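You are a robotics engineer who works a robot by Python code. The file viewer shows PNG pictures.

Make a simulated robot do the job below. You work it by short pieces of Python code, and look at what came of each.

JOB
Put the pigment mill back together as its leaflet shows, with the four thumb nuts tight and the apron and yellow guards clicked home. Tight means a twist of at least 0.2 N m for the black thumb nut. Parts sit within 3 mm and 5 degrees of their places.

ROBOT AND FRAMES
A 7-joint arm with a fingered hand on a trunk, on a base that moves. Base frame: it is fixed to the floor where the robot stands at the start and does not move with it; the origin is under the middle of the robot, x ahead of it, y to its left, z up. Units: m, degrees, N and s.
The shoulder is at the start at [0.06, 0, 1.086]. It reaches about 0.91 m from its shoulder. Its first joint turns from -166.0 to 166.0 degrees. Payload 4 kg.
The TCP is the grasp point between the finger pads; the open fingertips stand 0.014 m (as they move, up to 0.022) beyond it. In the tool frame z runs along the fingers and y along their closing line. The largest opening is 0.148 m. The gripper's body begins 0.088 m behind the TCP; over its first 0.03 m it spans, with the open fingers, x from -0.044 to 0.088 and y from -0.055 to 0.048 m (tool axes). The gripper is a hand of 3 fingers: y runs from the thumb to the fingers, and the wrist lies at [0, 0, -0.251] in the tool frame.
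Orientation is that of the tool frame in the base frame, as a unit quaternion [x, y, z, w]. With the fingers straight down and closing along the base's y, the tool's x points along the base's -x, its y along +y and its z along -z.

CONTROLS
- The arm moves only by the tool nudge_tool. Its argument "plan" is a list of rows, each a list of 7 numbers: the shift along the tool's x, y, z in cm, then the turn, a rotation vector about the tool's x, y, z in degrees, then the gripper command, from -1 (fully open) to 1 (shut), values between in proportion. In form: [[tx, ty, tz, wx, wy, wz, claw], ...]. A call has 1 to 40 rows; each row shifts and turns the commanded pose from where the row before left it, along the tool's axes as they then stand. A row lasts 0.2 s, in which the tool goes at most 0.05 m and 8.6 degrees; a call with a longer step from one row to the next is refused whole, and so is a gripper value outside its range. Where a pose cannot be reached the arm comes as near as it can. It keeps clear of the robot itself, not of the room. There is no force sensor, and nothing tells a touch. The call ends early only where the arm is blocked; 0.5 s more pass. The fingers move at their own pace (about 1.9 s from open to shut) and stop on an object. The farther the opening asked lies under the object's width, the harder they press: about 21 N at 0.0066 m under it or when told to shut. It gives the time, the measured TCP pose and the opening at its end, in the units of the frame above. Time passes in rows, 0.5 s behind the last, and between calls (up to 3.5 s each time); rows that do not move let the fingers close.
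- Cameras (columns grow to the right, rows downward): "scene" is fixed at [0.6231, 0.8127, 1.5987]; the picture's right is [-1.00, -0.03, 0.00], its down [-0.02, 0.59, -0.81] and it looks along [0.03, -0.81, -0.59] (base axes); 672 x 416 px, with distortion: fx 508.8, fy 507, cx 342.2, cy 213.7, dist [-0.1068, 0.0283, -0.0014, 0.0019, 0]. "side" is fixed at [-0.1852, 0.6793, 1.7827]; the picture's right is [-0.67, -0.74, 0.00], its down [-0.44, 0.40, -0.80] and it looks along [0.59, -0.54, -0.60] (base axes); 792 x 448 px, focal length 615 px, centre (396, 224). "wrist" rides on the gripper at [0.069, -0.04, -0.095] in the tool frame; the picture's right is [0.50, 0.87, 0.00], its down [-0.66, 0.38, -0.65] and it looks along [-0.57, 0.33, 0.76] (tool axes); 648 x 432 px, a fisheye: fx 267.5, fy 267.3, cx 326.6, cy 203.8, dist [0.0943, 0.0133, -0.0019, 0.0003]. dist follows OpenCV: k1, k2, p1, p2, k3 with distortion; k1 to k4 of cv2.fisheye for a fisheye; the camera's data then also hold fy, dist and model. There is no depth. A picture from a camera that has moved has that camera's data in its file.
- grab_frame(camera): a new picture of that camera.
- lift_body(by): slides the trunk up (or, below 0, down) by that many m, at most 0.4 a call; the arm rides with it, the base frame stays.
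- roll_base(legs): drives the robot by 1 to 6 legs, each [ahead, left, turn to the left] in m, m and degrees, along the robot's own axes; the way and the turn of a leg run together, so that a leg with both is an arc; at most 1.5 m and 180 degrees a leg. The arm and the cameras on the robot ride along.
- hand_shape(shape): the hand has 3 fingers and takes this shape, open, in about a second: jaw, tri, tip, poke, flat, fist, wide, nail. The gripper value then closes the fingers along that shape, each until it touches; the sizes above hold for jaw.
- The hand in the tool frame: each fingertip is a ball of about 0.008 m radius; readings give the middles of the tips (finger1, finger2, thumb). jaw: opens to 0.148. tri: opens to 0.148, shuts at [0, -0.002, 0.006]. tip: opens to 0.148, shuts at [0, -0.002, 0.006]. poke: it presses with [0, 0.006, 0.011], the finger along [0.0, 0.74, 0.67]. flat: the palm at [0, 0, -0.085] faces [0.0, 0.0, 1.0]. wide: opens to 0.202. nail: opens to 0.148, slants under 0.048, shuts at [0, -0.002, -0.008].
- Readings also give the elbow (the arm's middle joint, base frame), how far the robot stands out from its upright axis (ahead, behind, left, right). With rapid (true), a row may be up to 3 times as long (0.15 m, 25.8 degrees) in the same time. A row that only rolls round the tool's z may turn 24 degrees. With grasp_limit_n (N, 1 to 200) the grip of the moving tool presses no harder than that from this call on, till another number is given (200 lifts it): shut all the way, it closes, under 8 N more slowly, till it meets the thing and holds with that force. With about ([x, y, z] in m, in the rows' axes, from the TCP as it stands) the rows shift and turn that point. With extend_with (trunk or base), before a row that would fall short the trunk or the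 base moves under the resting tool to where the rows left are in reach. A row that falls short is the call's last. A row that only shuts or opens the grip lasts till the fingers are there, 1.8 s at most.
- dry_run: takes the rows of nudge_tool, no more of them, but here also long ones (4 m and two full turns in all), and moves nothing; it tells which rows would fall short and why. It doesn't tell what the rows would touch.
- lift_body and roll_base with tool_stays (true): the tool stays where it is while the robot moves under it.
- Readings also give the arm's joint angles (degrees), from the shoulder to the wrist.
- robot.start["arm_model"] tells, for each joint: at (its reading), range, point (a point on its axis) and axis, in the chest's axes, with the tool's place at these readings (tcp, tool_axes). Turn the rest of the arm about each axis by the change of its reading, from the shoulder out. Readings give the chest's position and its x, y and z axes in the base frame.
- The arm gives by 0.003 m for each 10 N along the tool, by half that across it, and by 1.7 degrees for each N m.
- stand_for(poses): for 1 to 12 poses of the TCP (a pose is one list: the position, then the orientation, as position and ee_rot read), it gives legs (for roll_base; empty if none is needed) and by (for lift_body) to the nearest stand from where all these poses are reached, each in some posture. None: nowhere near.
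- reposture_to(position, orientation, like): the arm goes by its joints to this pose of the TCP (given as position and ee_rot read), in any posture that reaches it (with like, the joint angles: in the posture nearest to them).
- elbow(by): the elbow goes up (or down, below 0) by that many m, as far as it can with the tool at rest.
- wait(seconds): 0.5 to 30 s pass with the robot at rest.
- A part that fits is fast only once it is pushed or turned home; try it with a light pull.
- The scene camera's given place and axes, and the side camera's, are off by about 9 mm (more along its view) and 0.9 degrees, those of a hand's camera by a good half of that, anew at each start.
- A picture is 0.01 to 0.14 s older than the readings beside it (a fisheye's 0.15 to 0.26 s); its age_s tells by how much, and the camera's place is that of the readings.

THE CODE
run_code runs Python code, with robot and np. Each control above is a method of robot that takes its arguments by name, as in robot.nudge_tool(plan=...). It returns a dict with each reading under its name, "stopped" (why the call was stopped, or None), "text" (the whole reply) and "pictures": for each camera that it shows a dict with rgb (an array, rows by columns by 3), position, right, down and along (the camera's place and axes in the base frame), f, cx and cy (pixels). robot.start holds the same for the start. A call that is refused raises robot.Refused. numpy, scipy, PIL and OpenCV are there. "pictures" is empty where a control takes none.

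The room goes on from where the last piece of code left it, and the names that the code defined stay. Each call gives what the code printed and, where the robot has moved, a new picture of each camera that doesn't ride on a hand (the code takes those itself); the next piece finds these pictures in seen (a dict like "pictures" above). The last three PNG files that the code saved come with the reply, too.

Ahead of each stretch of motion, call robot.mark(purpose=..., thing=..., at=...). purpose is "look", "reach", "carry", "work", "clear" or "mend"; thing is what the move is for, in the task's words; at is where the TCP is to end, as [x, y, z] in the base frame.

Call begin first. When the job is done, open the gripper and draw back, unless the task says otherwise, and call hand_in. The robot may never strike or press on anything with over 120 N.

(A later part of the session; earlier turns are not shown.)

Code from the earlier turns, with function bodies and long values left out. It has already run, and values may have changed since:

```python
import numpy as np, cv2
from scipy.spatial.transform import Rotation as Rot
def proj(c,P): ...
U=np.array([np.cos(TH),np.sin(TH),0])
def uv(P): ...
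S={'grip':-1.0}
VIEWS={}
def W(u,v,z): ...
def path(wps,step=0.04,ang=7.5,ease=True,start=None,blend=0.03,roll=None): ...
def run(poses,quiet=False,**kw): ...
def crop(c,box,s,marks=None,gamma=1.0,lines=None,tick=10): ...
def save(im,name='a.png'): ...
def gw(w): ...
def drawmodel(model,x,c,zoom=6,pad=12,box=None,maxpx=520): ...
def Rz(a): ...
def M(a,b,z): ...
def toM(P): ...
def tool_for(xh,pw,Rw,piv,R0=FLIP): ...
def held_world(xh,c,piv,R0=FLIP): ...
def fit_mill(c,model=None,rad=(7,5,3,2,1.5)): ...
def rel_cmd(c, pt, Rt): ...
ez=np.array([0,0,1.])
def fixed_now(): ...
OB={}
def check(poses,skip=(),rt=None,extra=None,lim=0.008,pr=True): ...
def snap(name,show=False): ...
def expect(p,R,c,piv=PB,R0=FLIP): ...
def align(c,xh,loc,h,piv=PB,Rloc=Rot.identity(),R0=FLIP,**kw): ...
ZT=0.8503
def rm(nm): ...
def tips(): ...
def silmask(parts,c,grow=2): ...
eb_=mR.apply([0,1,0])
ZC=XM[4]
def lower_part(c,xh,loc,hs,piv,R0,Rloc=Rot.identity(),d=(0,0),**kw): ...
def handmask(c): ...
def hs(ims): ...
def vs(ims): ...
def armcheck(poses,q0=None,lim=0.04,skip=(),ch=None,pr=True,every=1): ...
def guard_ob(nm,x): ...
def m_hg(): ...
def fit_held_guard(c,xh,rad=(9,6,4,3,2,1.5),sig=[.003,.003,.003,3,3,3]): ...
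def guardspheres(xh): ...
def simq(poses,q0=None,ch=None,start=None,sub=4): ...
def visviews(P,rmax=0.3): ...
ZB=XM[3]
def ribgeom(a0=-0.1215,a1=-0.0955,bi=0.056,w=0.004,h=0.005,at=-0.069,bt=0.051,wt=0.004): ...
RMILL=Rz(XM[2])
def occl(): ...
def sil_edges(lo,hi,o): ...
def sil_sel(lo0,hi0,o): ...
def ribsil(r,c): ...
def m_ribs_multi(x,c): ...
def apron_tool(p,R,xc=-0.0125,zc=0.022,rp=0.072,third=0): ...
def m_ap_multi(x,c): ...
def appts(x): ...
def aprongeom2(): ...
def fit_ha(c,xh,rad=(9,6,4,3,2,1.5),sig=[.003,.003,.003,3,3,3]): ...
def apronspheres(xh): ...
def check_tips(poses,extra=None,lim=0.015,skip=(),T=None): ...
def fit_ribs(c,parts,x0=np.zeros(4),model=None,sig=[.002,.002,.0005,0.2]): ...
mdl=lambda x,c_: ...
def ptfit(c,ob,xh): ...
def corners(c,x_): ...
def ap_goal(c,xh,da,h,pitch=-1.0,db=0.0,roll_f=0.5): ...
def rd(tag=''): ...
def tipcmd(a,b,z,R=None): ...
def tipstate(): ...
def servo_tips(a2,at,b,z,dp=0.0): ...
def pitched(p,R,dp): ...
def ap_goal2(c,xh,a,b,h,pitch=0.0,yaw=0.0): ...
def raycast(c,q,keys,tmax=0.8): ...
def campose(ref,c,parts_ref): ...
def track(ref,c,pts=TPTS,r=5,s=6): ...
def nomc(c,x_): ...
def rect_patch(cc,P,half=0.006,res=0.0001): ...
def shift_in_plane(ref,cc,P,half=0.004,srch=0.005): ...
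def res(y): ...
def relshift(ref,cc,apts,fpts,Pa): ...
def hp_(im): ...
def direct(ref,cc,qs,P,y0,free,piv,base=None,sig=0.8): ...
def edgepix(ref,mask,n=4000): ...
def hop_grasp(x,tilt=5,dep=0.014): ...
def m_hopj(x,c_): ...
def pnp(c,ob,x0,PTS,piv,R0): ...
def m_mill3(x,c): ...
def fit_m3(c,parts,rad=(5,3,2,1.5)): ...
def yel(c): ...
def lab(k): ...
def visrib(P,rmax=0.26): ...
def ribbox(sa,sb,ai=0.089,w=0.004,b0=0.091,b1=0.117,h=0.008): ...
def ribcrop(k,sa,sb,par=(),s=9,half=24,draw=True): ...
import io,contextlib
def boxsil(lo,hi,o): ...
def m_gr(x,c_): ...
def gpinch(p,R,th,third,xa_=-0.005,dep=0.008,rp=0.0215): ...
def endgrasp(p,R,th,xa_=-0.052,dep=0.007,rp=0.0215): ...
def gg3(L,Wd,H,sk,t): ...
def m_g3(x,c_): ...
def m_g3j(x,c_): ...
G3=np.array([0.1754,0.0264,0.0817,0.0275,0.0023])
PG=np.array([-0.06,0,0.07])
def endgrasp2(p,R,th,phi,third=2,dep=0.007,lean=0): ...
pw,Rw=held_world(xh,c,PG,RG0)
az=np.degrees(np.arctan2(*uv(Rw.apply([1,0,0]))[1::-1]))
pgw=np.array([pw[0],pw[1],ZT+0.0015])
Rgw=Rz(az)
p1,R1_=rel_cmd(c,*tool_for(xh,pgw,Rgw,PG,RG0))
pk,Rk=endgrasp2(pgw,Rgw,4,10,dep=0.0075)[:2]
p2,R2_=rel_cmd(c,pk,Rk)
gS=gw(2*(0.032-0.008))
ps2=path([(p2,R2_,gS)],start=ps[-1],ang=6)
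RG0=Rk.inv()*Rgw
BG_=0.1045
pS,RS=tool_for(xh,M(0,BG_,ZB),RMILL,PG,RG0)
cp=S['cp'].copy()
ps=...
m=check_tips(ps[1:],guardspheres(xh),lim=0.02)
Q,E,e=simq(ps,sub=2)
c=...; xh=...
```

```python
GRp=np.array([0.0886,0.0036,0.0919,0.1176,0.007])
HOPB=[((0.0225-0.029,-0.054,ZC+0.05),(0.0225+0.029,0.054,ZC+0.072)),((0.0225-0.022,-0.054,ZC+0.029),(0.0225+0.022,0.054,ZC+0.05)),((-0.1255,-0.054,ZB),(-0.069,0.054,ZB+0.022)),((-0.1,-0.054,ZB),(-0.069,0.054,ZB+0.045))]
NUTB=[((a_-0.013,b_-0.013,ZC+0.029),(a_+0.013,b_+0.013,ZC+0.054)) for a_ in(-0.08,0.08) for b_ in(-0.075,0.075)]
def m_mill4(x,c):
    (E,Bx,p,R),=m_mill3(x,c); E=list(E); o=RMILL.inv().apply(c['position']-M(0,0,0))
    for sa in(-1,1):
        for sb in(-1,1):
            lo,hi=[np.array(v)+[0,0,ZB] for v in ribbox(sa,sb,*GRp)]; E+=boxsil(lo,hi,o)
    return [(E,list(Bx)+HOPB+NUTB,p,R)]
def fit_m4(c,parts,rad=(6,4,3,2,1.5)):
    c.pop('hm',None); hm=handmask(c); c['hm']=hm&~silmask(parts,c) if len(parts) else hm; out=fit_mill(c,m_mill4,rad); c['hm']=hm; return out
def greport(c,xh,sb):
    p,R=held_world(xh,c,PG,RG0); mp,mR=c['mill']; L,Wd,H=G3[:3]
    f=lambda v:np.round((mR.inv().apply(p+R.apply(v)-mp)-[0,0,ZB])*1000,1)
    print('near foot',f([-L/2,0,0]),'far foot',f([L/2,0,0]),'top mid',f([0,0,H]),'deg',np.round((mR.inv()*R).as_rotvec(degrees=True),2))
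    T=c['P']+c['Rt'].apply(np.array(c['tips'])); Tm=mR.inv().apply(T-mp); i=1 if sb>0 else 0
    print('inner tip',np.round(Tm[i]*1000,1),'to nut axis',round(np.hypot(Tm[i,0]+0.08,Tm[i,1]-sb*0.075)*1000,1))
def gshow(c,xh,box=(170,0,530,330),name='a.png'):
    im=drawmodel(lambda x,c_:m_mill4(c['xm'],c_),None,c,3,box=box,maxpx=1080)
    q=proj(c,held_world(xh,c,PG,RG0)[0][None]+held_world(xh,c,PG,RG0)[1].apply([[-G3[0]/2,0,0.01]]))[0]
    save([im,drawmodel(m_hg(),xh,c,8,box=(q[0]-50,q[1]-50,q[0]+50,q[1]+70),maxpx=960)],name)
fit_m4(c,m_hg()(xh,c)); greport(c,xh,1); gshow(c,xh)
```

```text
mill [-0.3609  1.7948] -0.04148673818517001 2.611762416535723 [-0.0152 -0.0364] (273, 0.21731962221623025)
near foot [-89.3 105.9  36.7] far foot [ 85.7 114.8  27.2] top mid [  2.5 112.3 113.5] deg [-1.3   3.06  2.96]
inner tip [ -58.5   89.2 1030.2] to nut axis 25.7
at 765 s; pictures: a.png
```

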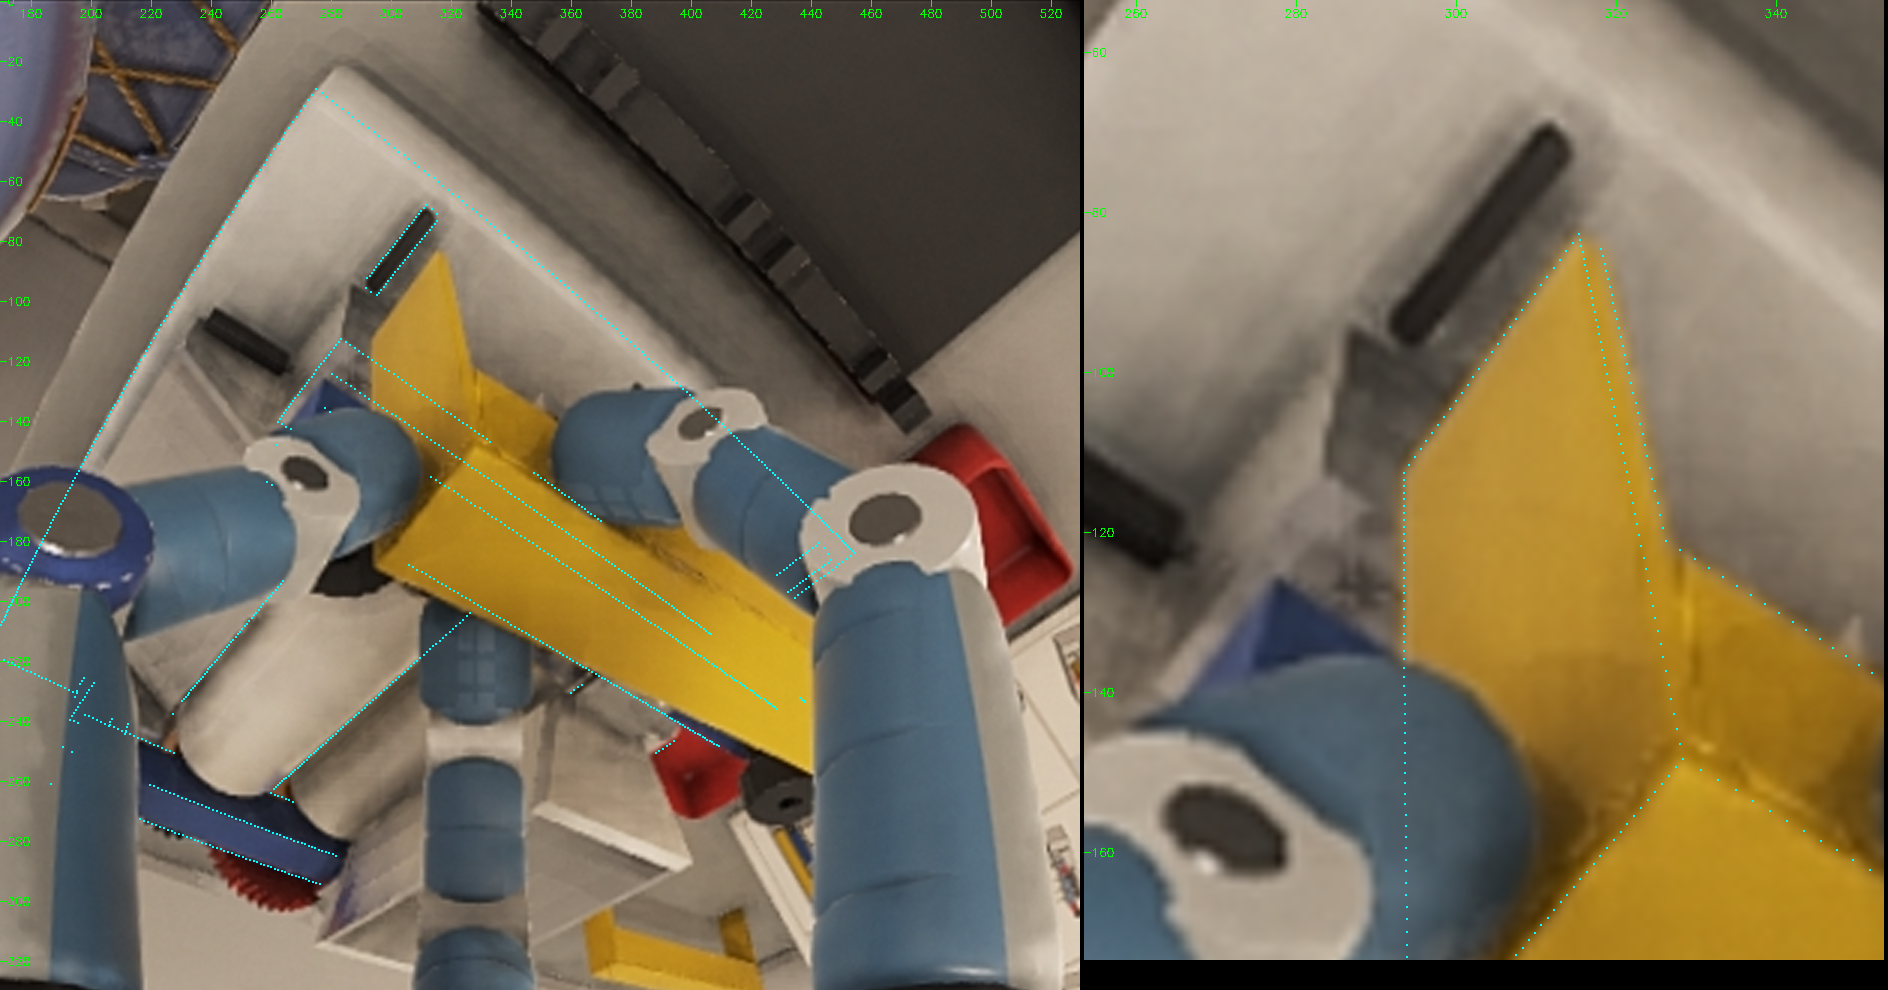

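```python
def viewsof(P,rmax,names):
    o=[]
    for k in names:
        cc=VIEWS[k]; dv=P-cc['position']; r=np.linalg.norm(dv,axis=1)
        if (dv@cc['along']/r).min()<0.3 or r.mean()>rmax: continue
        q=proj(cc,P); ok=(q[:,0]>20)&(q[:,0]<628)&(q[:,1]>3)&(q[:,1]<420)
        if ok.all() and handmask(cc)[q[:,1].astype(int),q[:,0].astype(int)].all(): o.append((k,round(float(r.mean()),3),round(float(toM(cc['position'][None])[0,1]),3)))
    return o
allk=list(VIEWS); late=allk[allk.index('R2t'):]
for nm,a_,b_,r_ in (('Lred',0.045,0.099,0.032),('Lsmall',0,0.099,0.017),('Rred',0,-0.099,0.032),('Rsmall',-0.045,-0.099,0.017)):
    print(nm,viewsof(np.array([M(a_,b_+d_,0.9657+r_) for d_ in(-0.006,0.006)]),0.2,late)[:45])
```

```text
Lred [('Ld', 0.168, 0.004), ('Le', 0.161, 0.005), ('Lf', 0.159, 0.003), ('Lg', 0.162, 0.005), ('Lh', 0.164, 0.004), ('Li', 0.159, 0.004), ('Lj', 0.158, 0.005), ('Lk', 0.157, 0.004), ('Ll', 0.146, 0.008), ('Qb', 0.174, 0.007), ('Qc', 0.173, 0.007), ('Qd', 0.166, 0.008), ('Sd', 0.196, 0.004), ('Se', 0.193, 0.005), ('Sf', 0.184, 0.005), ('Si', 0.159, 0.145), ('Sm', 0.129, 0.148), ('Sn', 0.164, 0.083), ('So', 0.125, 0.146)]
Lsmall [('Ld', 0.179, 0.004), ('Le', 0.171, 0.005), ('Lf', 0.168, 0.003), ('Lg', 0.171, 0.005), ('Lh', 0.172, 0.004), ('Li', 0.166, 0.004), ('Lj', 0.165, 0.005), ('Lk', 0.165, 0.004), ('Qd', 0.198, 0.008), ('Sd', 0.188, 0.004), ('Se', 0.185, 0.005), ('Sf', 0.175, 0.005), ('Sg', 0.146, 0.045), ('Sh0', 0.143, 0.045), ('Sh1', 0.142, 0.045), ('Sh2', 0.142, 0.044), ('Si', 0.149, 0.145), ('Sj', 0.141, 0.047), ('Sl', 0.139, 0.056), ('Sm', 0.157, 0.148), ('So', 0.149, 0.146)]
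Rred [('Gb', 0.165, -0.255), ('Nc', 0.159, -0.147), ('Nd', 0.15, -0.147), ('Ne', 0.148, -0.147), ('Nf', 0.148, -0.148), ('Nk', 0.122, -0.057), ('Nl', 0.189, -0.012), ('Nn', 0.121, -0.058), ('Ob', 0.154, -0.147), ('Oc', 0.154, -0.147), ('Od', 0.144, -0.148), ('Oe', 0.131, -0.137), ('Ok', 0.143, -0.021), ('On', 0.189, -0.107), ('Oo', 0.198, -0.069), ('Oq', 0.195, -0.022), ('Ou', 0.192, -0.099), ('Uw', 0.19, -0.063), ('Ux', 0.194, -0.067), ('Uy0', 0.179, -0.066), ('Uy', 0.178, -0.066), ('Wc', 0.186, -0.067), ('Wd', 0.179, -0.066), ('We', 0.178, -0.066), ('Wf', 0.178, -0.067), ('Wg', 0.178, -0.067), ('Wh', 0.181, -0.066), ('Wi', 0.181, -0.066)]
Rsmall [('R2t', 0.179, -0.084), ('L0', 0.178, -0.085), ('Nc', 0.194, -0.147), ('Nd', 0.186, -0.147), ('Ne', 0.184, -0.147), ('Nf', 0.184, -0.148), ('Ob', 0.157, -0.147), ('Oc', 0.157, -0.147), ('Od', 0.145, -0.148), ('Oe', 0.14, -0.137), ('Og', 0.156, -0.148), ('Oh', 0.136, -0.129), ('Oi0', 0.136, -0.129), ('Oi1', 0.133, -0.129), ('Oj', 0.172, -0.001), ('Ol', 0.14, -0.075), ('Om', 0.138, -0.089), ('Oo', 0.175, -0.069), ('Op', 0.177, -0.056), ('Ta', 0.181, -0.202), ('Te', 0.177, -0.06), ('Tf', 0.177, -0.06), ('Tg', 0.175, -0.065), ('Th', 0.171, -0.063), ('Ti', 0.171, -0.061), ('Tj', 0.166, -0.063), ('Tk', 0.166, -0.063), ('Tl', 0.175, -0.06), ('Tm', 0.172, -0.06), ('Tn', 0.171, -0.061), ('To', 0.175, -0.056), ('Tp', 0.172, -0.056), ('Tq', 0.171, -0.058), ('Tr', 0.174, -0.06), ('Ts', 0.172, -0.06), ('Tt', 0.168, -0.062), ('Tu', 0.169, -0.061), ('Tv', 0.17, -0.062), ('Tw', 0.176, -0.059), ('Tx', 0.175, -0.058), ('Ty', 0.175, -0.06), ('Tz', 0.172, -0.059), ('Ua', 0.171, -0.059), ('Ub', 0.171, -0.058), ('Uc', 0.172, -0.058)]
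at 765 s; pictures: none, as the robot has not moved
```

```python
def gearview(k,a_,sb,r_,s=7,half=42,bs=(0.094,0.104)):
    cc=VIEWS[k]; cc.pop('hm',None)
    with contextlib.redirect_stdout(io.StringIO()): mp,mR=fit_mill(cc,m_mill3,rad=(5,3,2,1.5))
    th=np.radians(np.arange(-20,201,10)); Mk=[proj(cc,mp+mR.apply(np.stack([a_+r_*np.cos(th),np.full(len(th),sb*b_),0.9652+r_*np.sin(th)],1))) for b_ in bs]
    q=Mk[0][8:15].mean(0); im=crop(cc,(q[0]-half,q[1]-half,q[0]+half,q[1]+half),s,gamma=0.7,marks=np.vstack(Mk)); cv2.putText(im,k,(30,50),0,0.8,(255,255,0),2); return im
save(vs([hs([gearview(k,0.045,1,0.032) for k in ('So','Sn','Ll')]),hs([gearview('Sl',0,1,0.017),gearview('Sh1',0,1,0.017),gearview('Oh',-0.045,-1,0.017)]),hs([gearview(k,0,-1,0.032) for k in ('Nk','Ou','Oe')])]),'a.png')
```

```text
at 765 s; pictures: a.png
```

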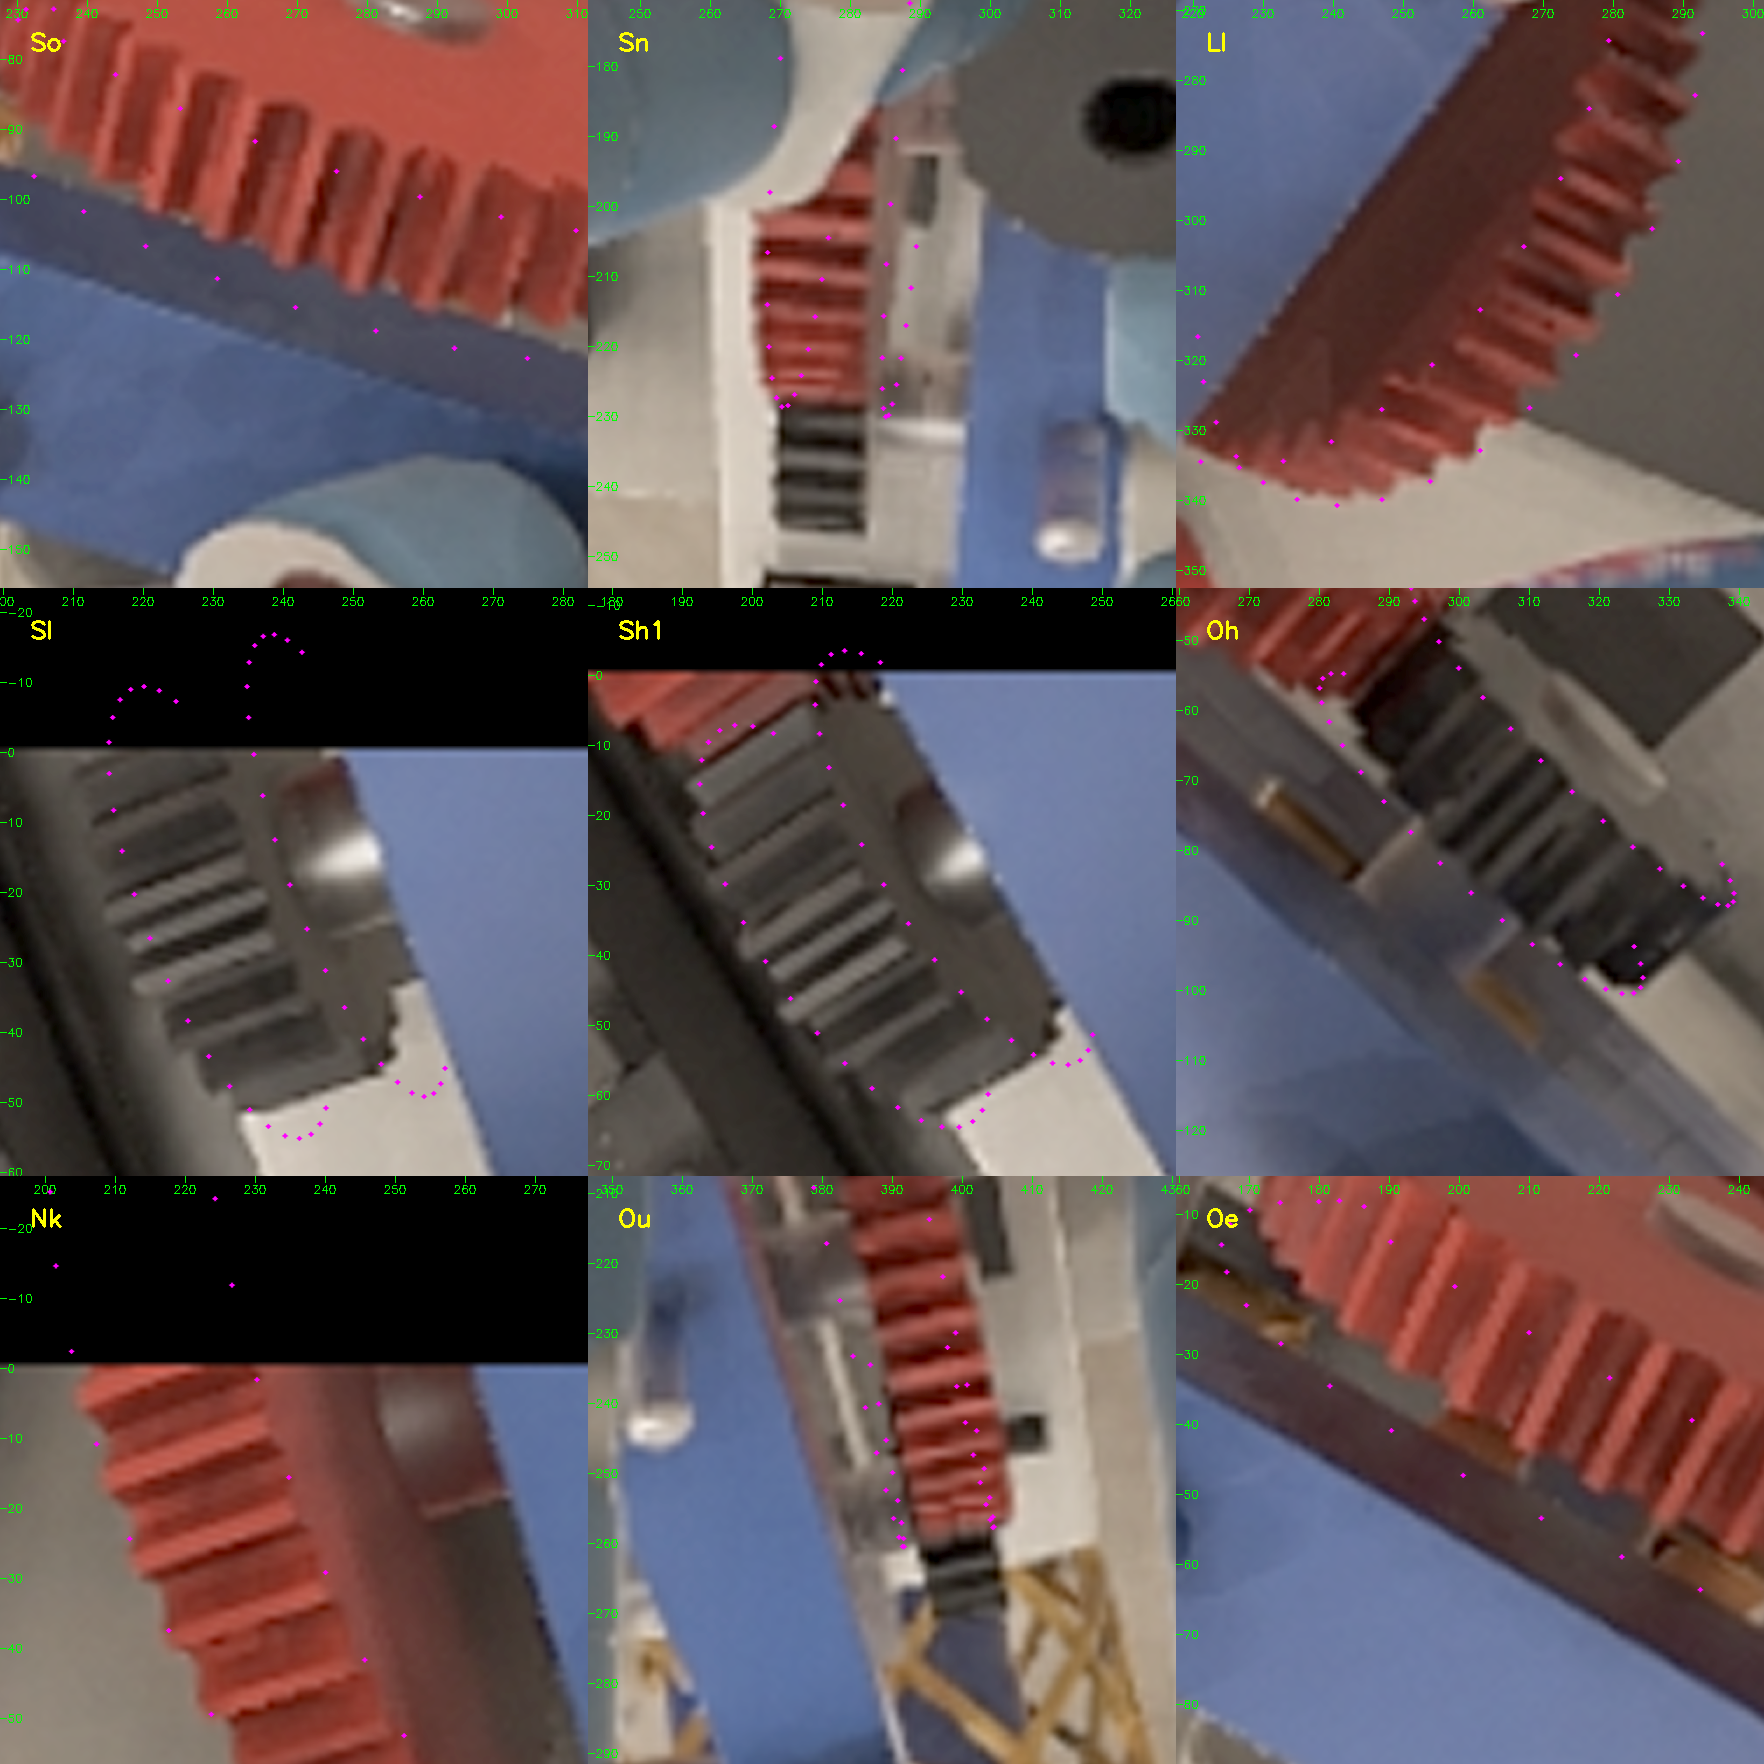

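```python
c=VIEWS['Yh']
align(c,xh,np.array([0.0005,0.1045,ZB]),0.028,PG,Rot.identity(),RG0,settle=2,ang=2.5)
c=snap('Yi'); print(tips()); xh=fit_held_guard(c,xh,rad=(6,4,3,2,1.5)); fit_m4(c,m_hg()(xh,c)); greport(c,xh,1); gshow(c,xh)
cs,cd=fixed_now()
mg=lambda x,c_:m_hg()(xh,c)
save([drawmodel(mg,None,cs,8,maxpx=950),drawmodel(mg,None,cd,8,maxpx=950)],'b.png')
```

```text
t 766.2 stop None p [0.5042 0.0013 1.0276] err mm [ 0.7  1.2 -0.1] deg [-0.32  0.37 -0.01] w 0.0278 q [-13.9, -8.4, 9.5, 115.4, -0.9, 66.3, 17.6] trunk [-0.434, 0.156]
[[18.9, 11.5, 5.1], [-18.0, 10.4, 5.2], [0.0, -19.0, 5.5]]
held [ 1.5549 14.5249  8.431 ] [ 2.6908 -0.1254 -2.8116] (169, 0.2184468982327776) sd [0.2877 0.1211 0.4953] world [ 0.5613 -0.1312  0.9521] x [ 0.9999 -0.0167  0.0037] y [0.0167 0.9999 0.0036]
tips on guard [[-65.5, 16.8, 72.9], [-62.0, -19.9, 72.8], [-93.2, -5.8, 69.0]]
mill [-1.0904  2.1549] 0.07250622930307304 2.99555277895724 [0.0311 0.0916] (282, 0.201061151069132)
near foot [-86.3 105.8  28. ] far foot [ 89.1 104.6  29. ] top mid [  1.  104.9 110.2] deg [ 0.18 -0.31 -0.4 ]
inner tip [ -61.1   85.4 1021.5] to nut axis 21.6
at 766 s; pictures: scene, side, a.png, b.png
```

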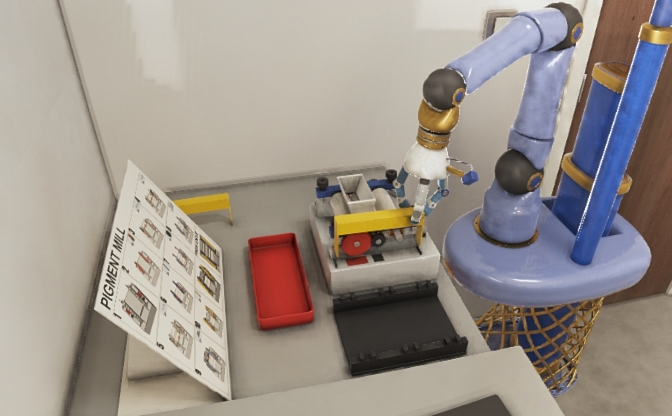

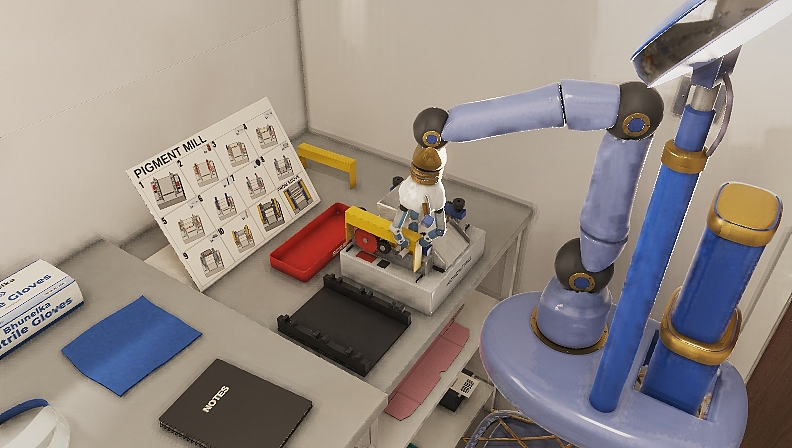

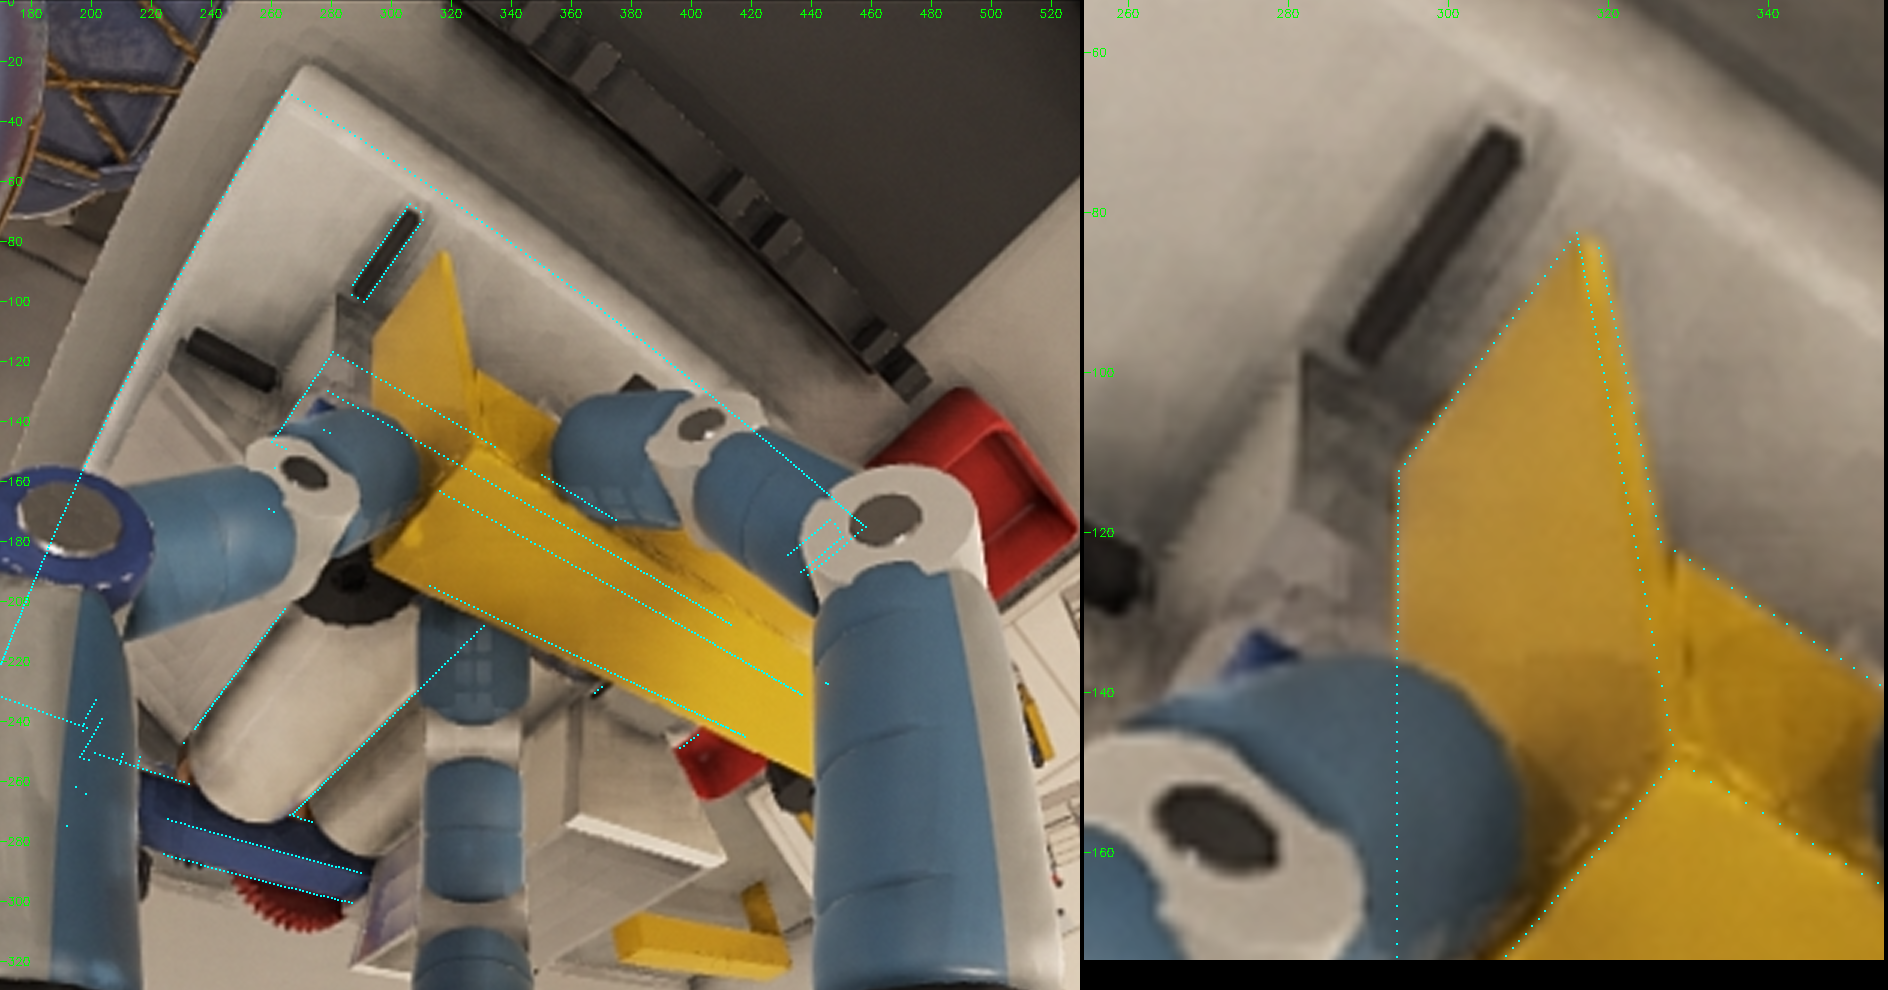

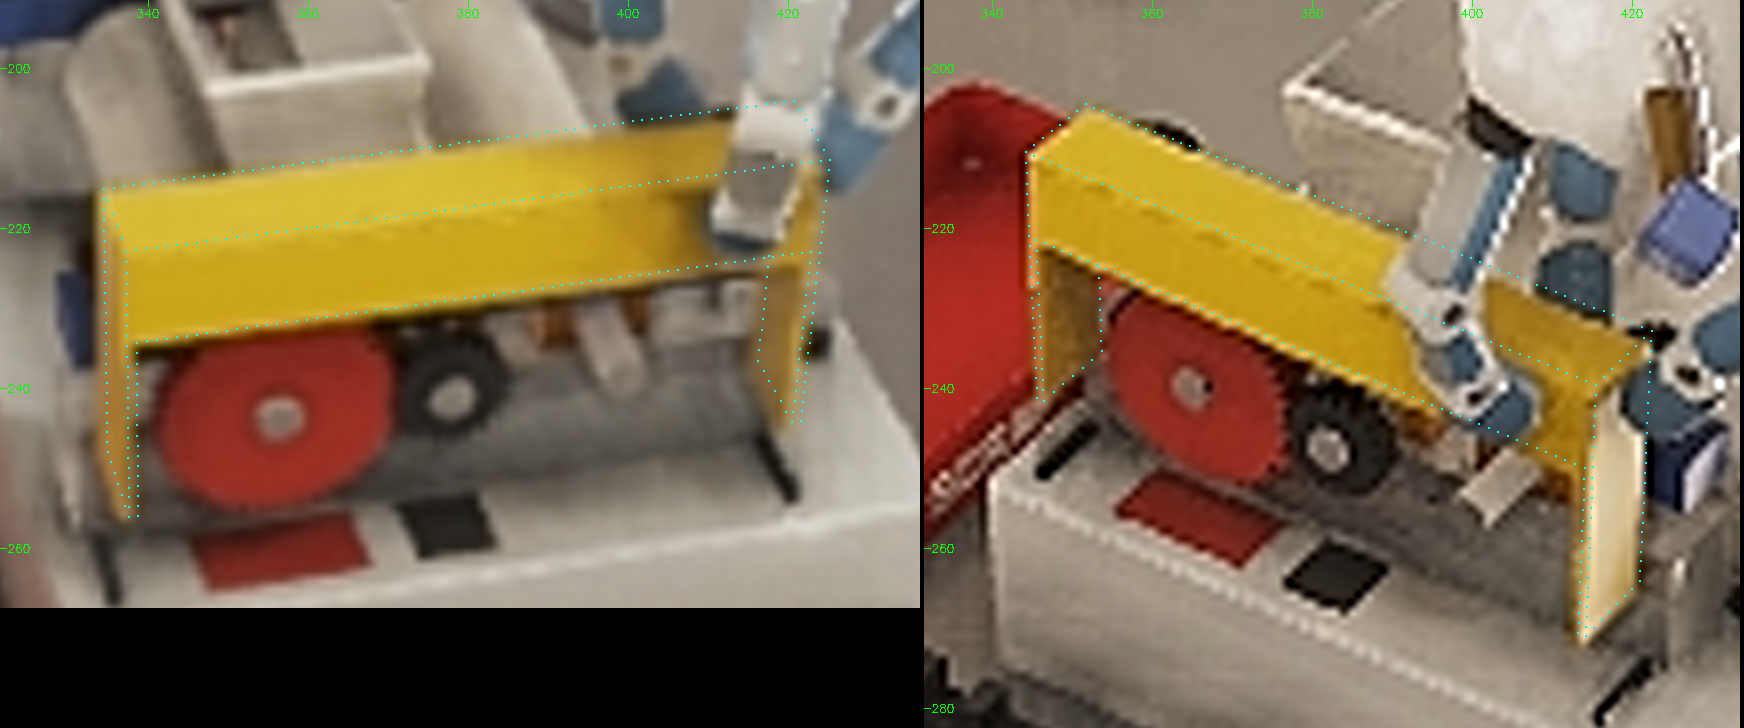

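```python
lower_part(c,xh,np.array([0.0008,0.1048,ZB]),[0.026,0.022,0.018,0.014,0.0115,0.011,0.011],PG,RG0)
c=snap('Yj'); print(tips()); xh=fit_held_guard(c,xh,rad=(6,4,3,2,1.5)); fit_m4(c,m_hg()(xh,c)); greport(c,xh,1); gshow(c,xh)
```

```text
t 767.7 stop None p [0.5027 0.0012 1.0103] err mm [-0.8  1.7 -0.3] deg [-0.19  0.18  0.07] w 0.0276 q [-14.0, -7.8, 9.5, 117.9, -0.9, 63.5, 17.4] trunk [-0.434, 0.156]
[[18.9, 11.5, 5.1], [-18.0, 10.4, 5.2], [0.2, -18.1, 4.0]]
held [ 1.1992 14.5436  8.7985] [ 2.1553  0.4217 -2.6374] (166, 0.14905522176868632) sd [0.2817 0.1213 0.4888] world [ 0.5608 -0.131   0.9346] x [ 0.9999 -0.0127  0.0078] y [0.0126 0.9998 0.0137]
tips on guard [[-65.7, 17.2, 73.1], [-62.0, -19.6, 73.4], [-92.6, -5.2, 71.3]]
mill [-1.2146  2.3569] -0.04138732985259774 2.422875883085149 [0.1102 0.045 ] (290, 0.23271913701947305)
near foot [-86.8 105.2  10.7] far foot [ 88.6 105.1  12.2] top mid [  0.2 104.2  93.1] deg [ 0.67 -0.49 -0.05]
inner tip [ -61.8   84.8 1004.6] to nut axis 20.6
at 768 s; pictures: scene, side, a.png
```

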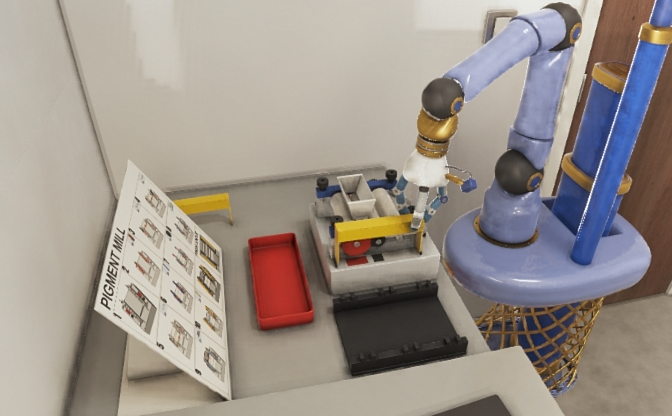

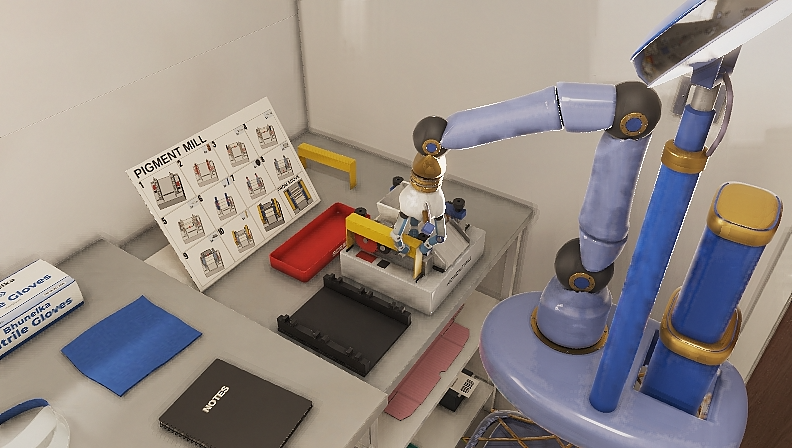

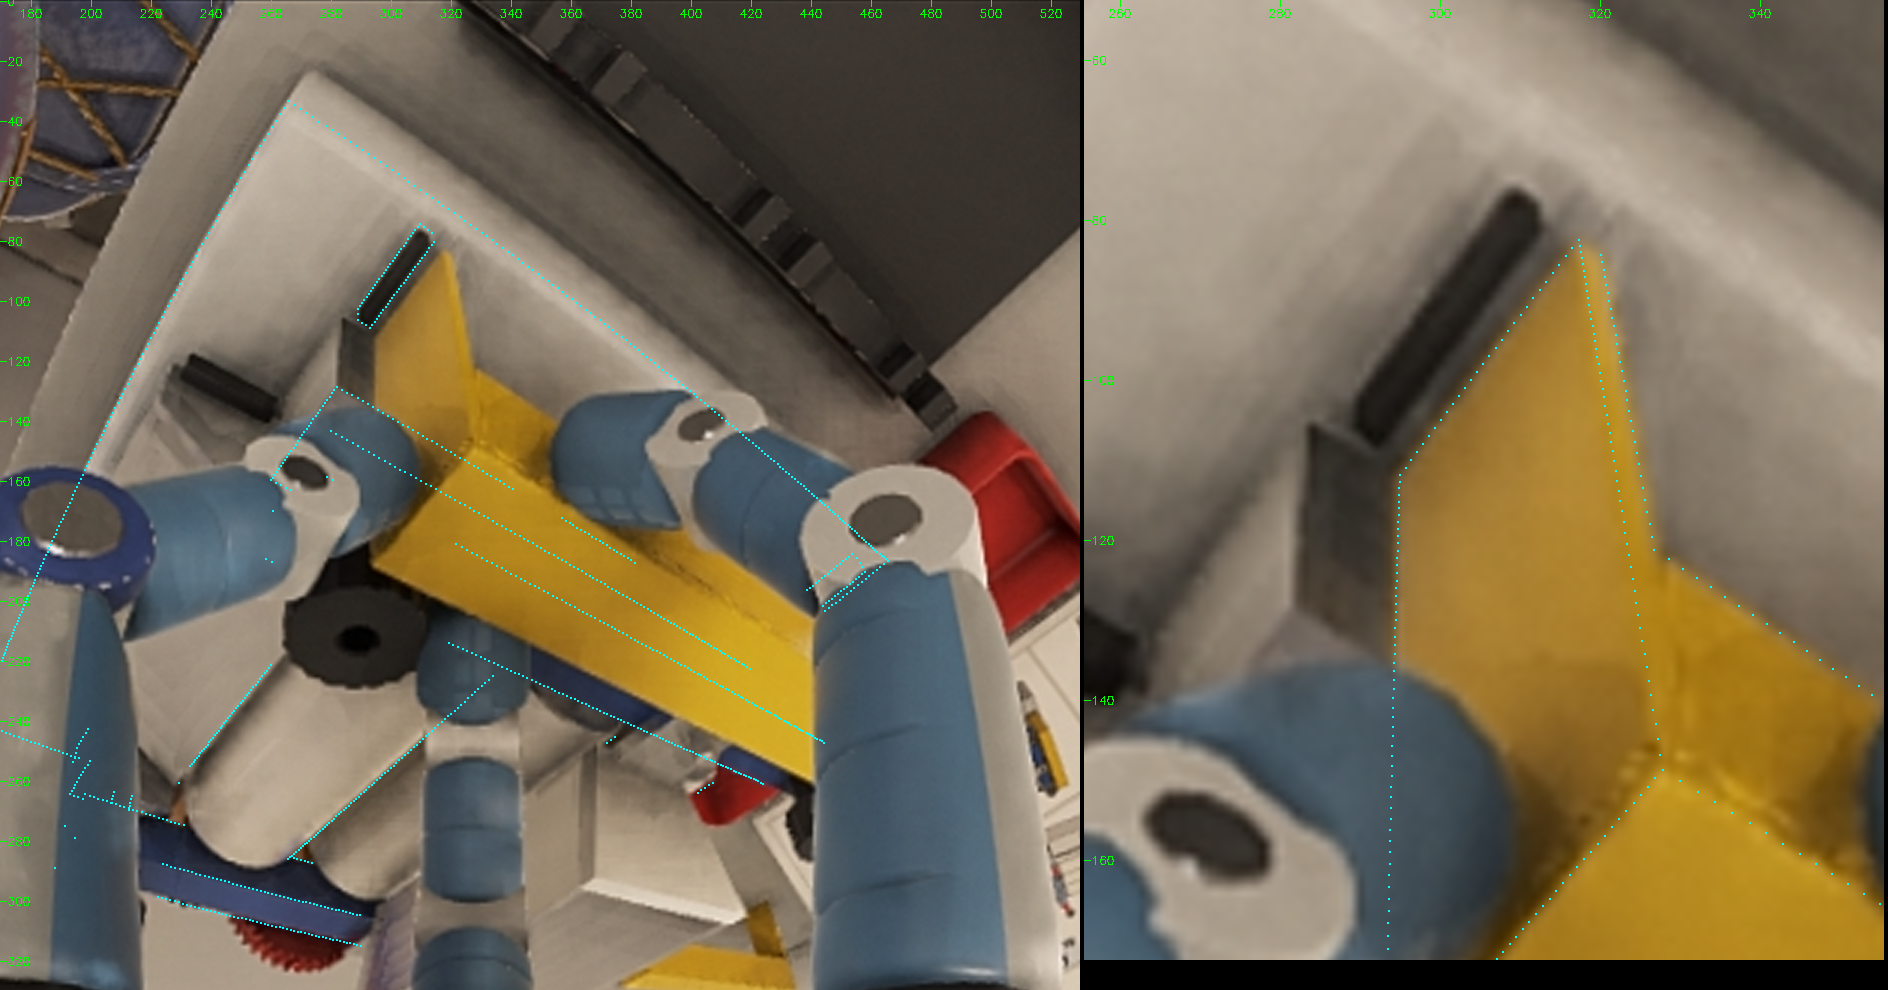

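```python
lower_part(c,xh,np.array([0.0001,0.1048,ZB]),[0.0112,0.0105,0.0085,0.006,0.004,0.003,0.003],PG,RG0,Rloc=Rot.from_rotvec([0.2,0.1,0],degrees=True))
c=snap('Yk'); print(tips()); xh=fit_held_guard(c,xh,rad=(6,4,3,2,1.5)); fit_m4(c,m_hg()(xh,c)); greport(c,xh,1); gshow(c,xh)
cs,cd=fixed_now()
save([crop(cs,(320,200,440,285),8),crop(cd,(335,200,440,290),8)],'b.png')
```

```text
t 769.2 stop None p [0.5024 0.0012 1.0031] err mm [-1.1  1.5  0.1] deg [-0.18  0.27 -0.01] w 0.0275 q [-14.0, -6.9, 9.7, 118.4, -1.2, 62.8, 17.7] trunk [-0.434, 0.156]
[[19.0, 12.2, 5.1], [-18.0, 10.4, 4.5], [0.2, -18.1, 4.0]]
held [ 1.3956 14.7478  8.5654] [ 2.1946  0.2253 -2.8034] (167, 0.17487582028219328) sd [0.299  0.1249 0.5266] world [ 0.5597 -0.1311  0.9264] x [ 1.     -0.0094 -0.0029] y [0.0094 1.     0.0029]
tips on guard [[-65.1, 17.1, 73.0], [-62.3, -19.8, 73.8], [-92.7, -5.3, 71.0]]
mill [-1.3151  2.2922] -0.1788231540100077 2.8973827378818986 [0.0722 0.0779] (241, 0.22481839344375376)
near foot [-88.  104.6   2.9] far foot [ 87.4 105.5   2.7] top mid [ -0.2 104.9  84.5] deg [0.1  0.09 0.27]
inner tip [-62.4  84.8 997.2] to nut axis 20.1
at 769 s; pictures: scene, side, a.png, b.png
```

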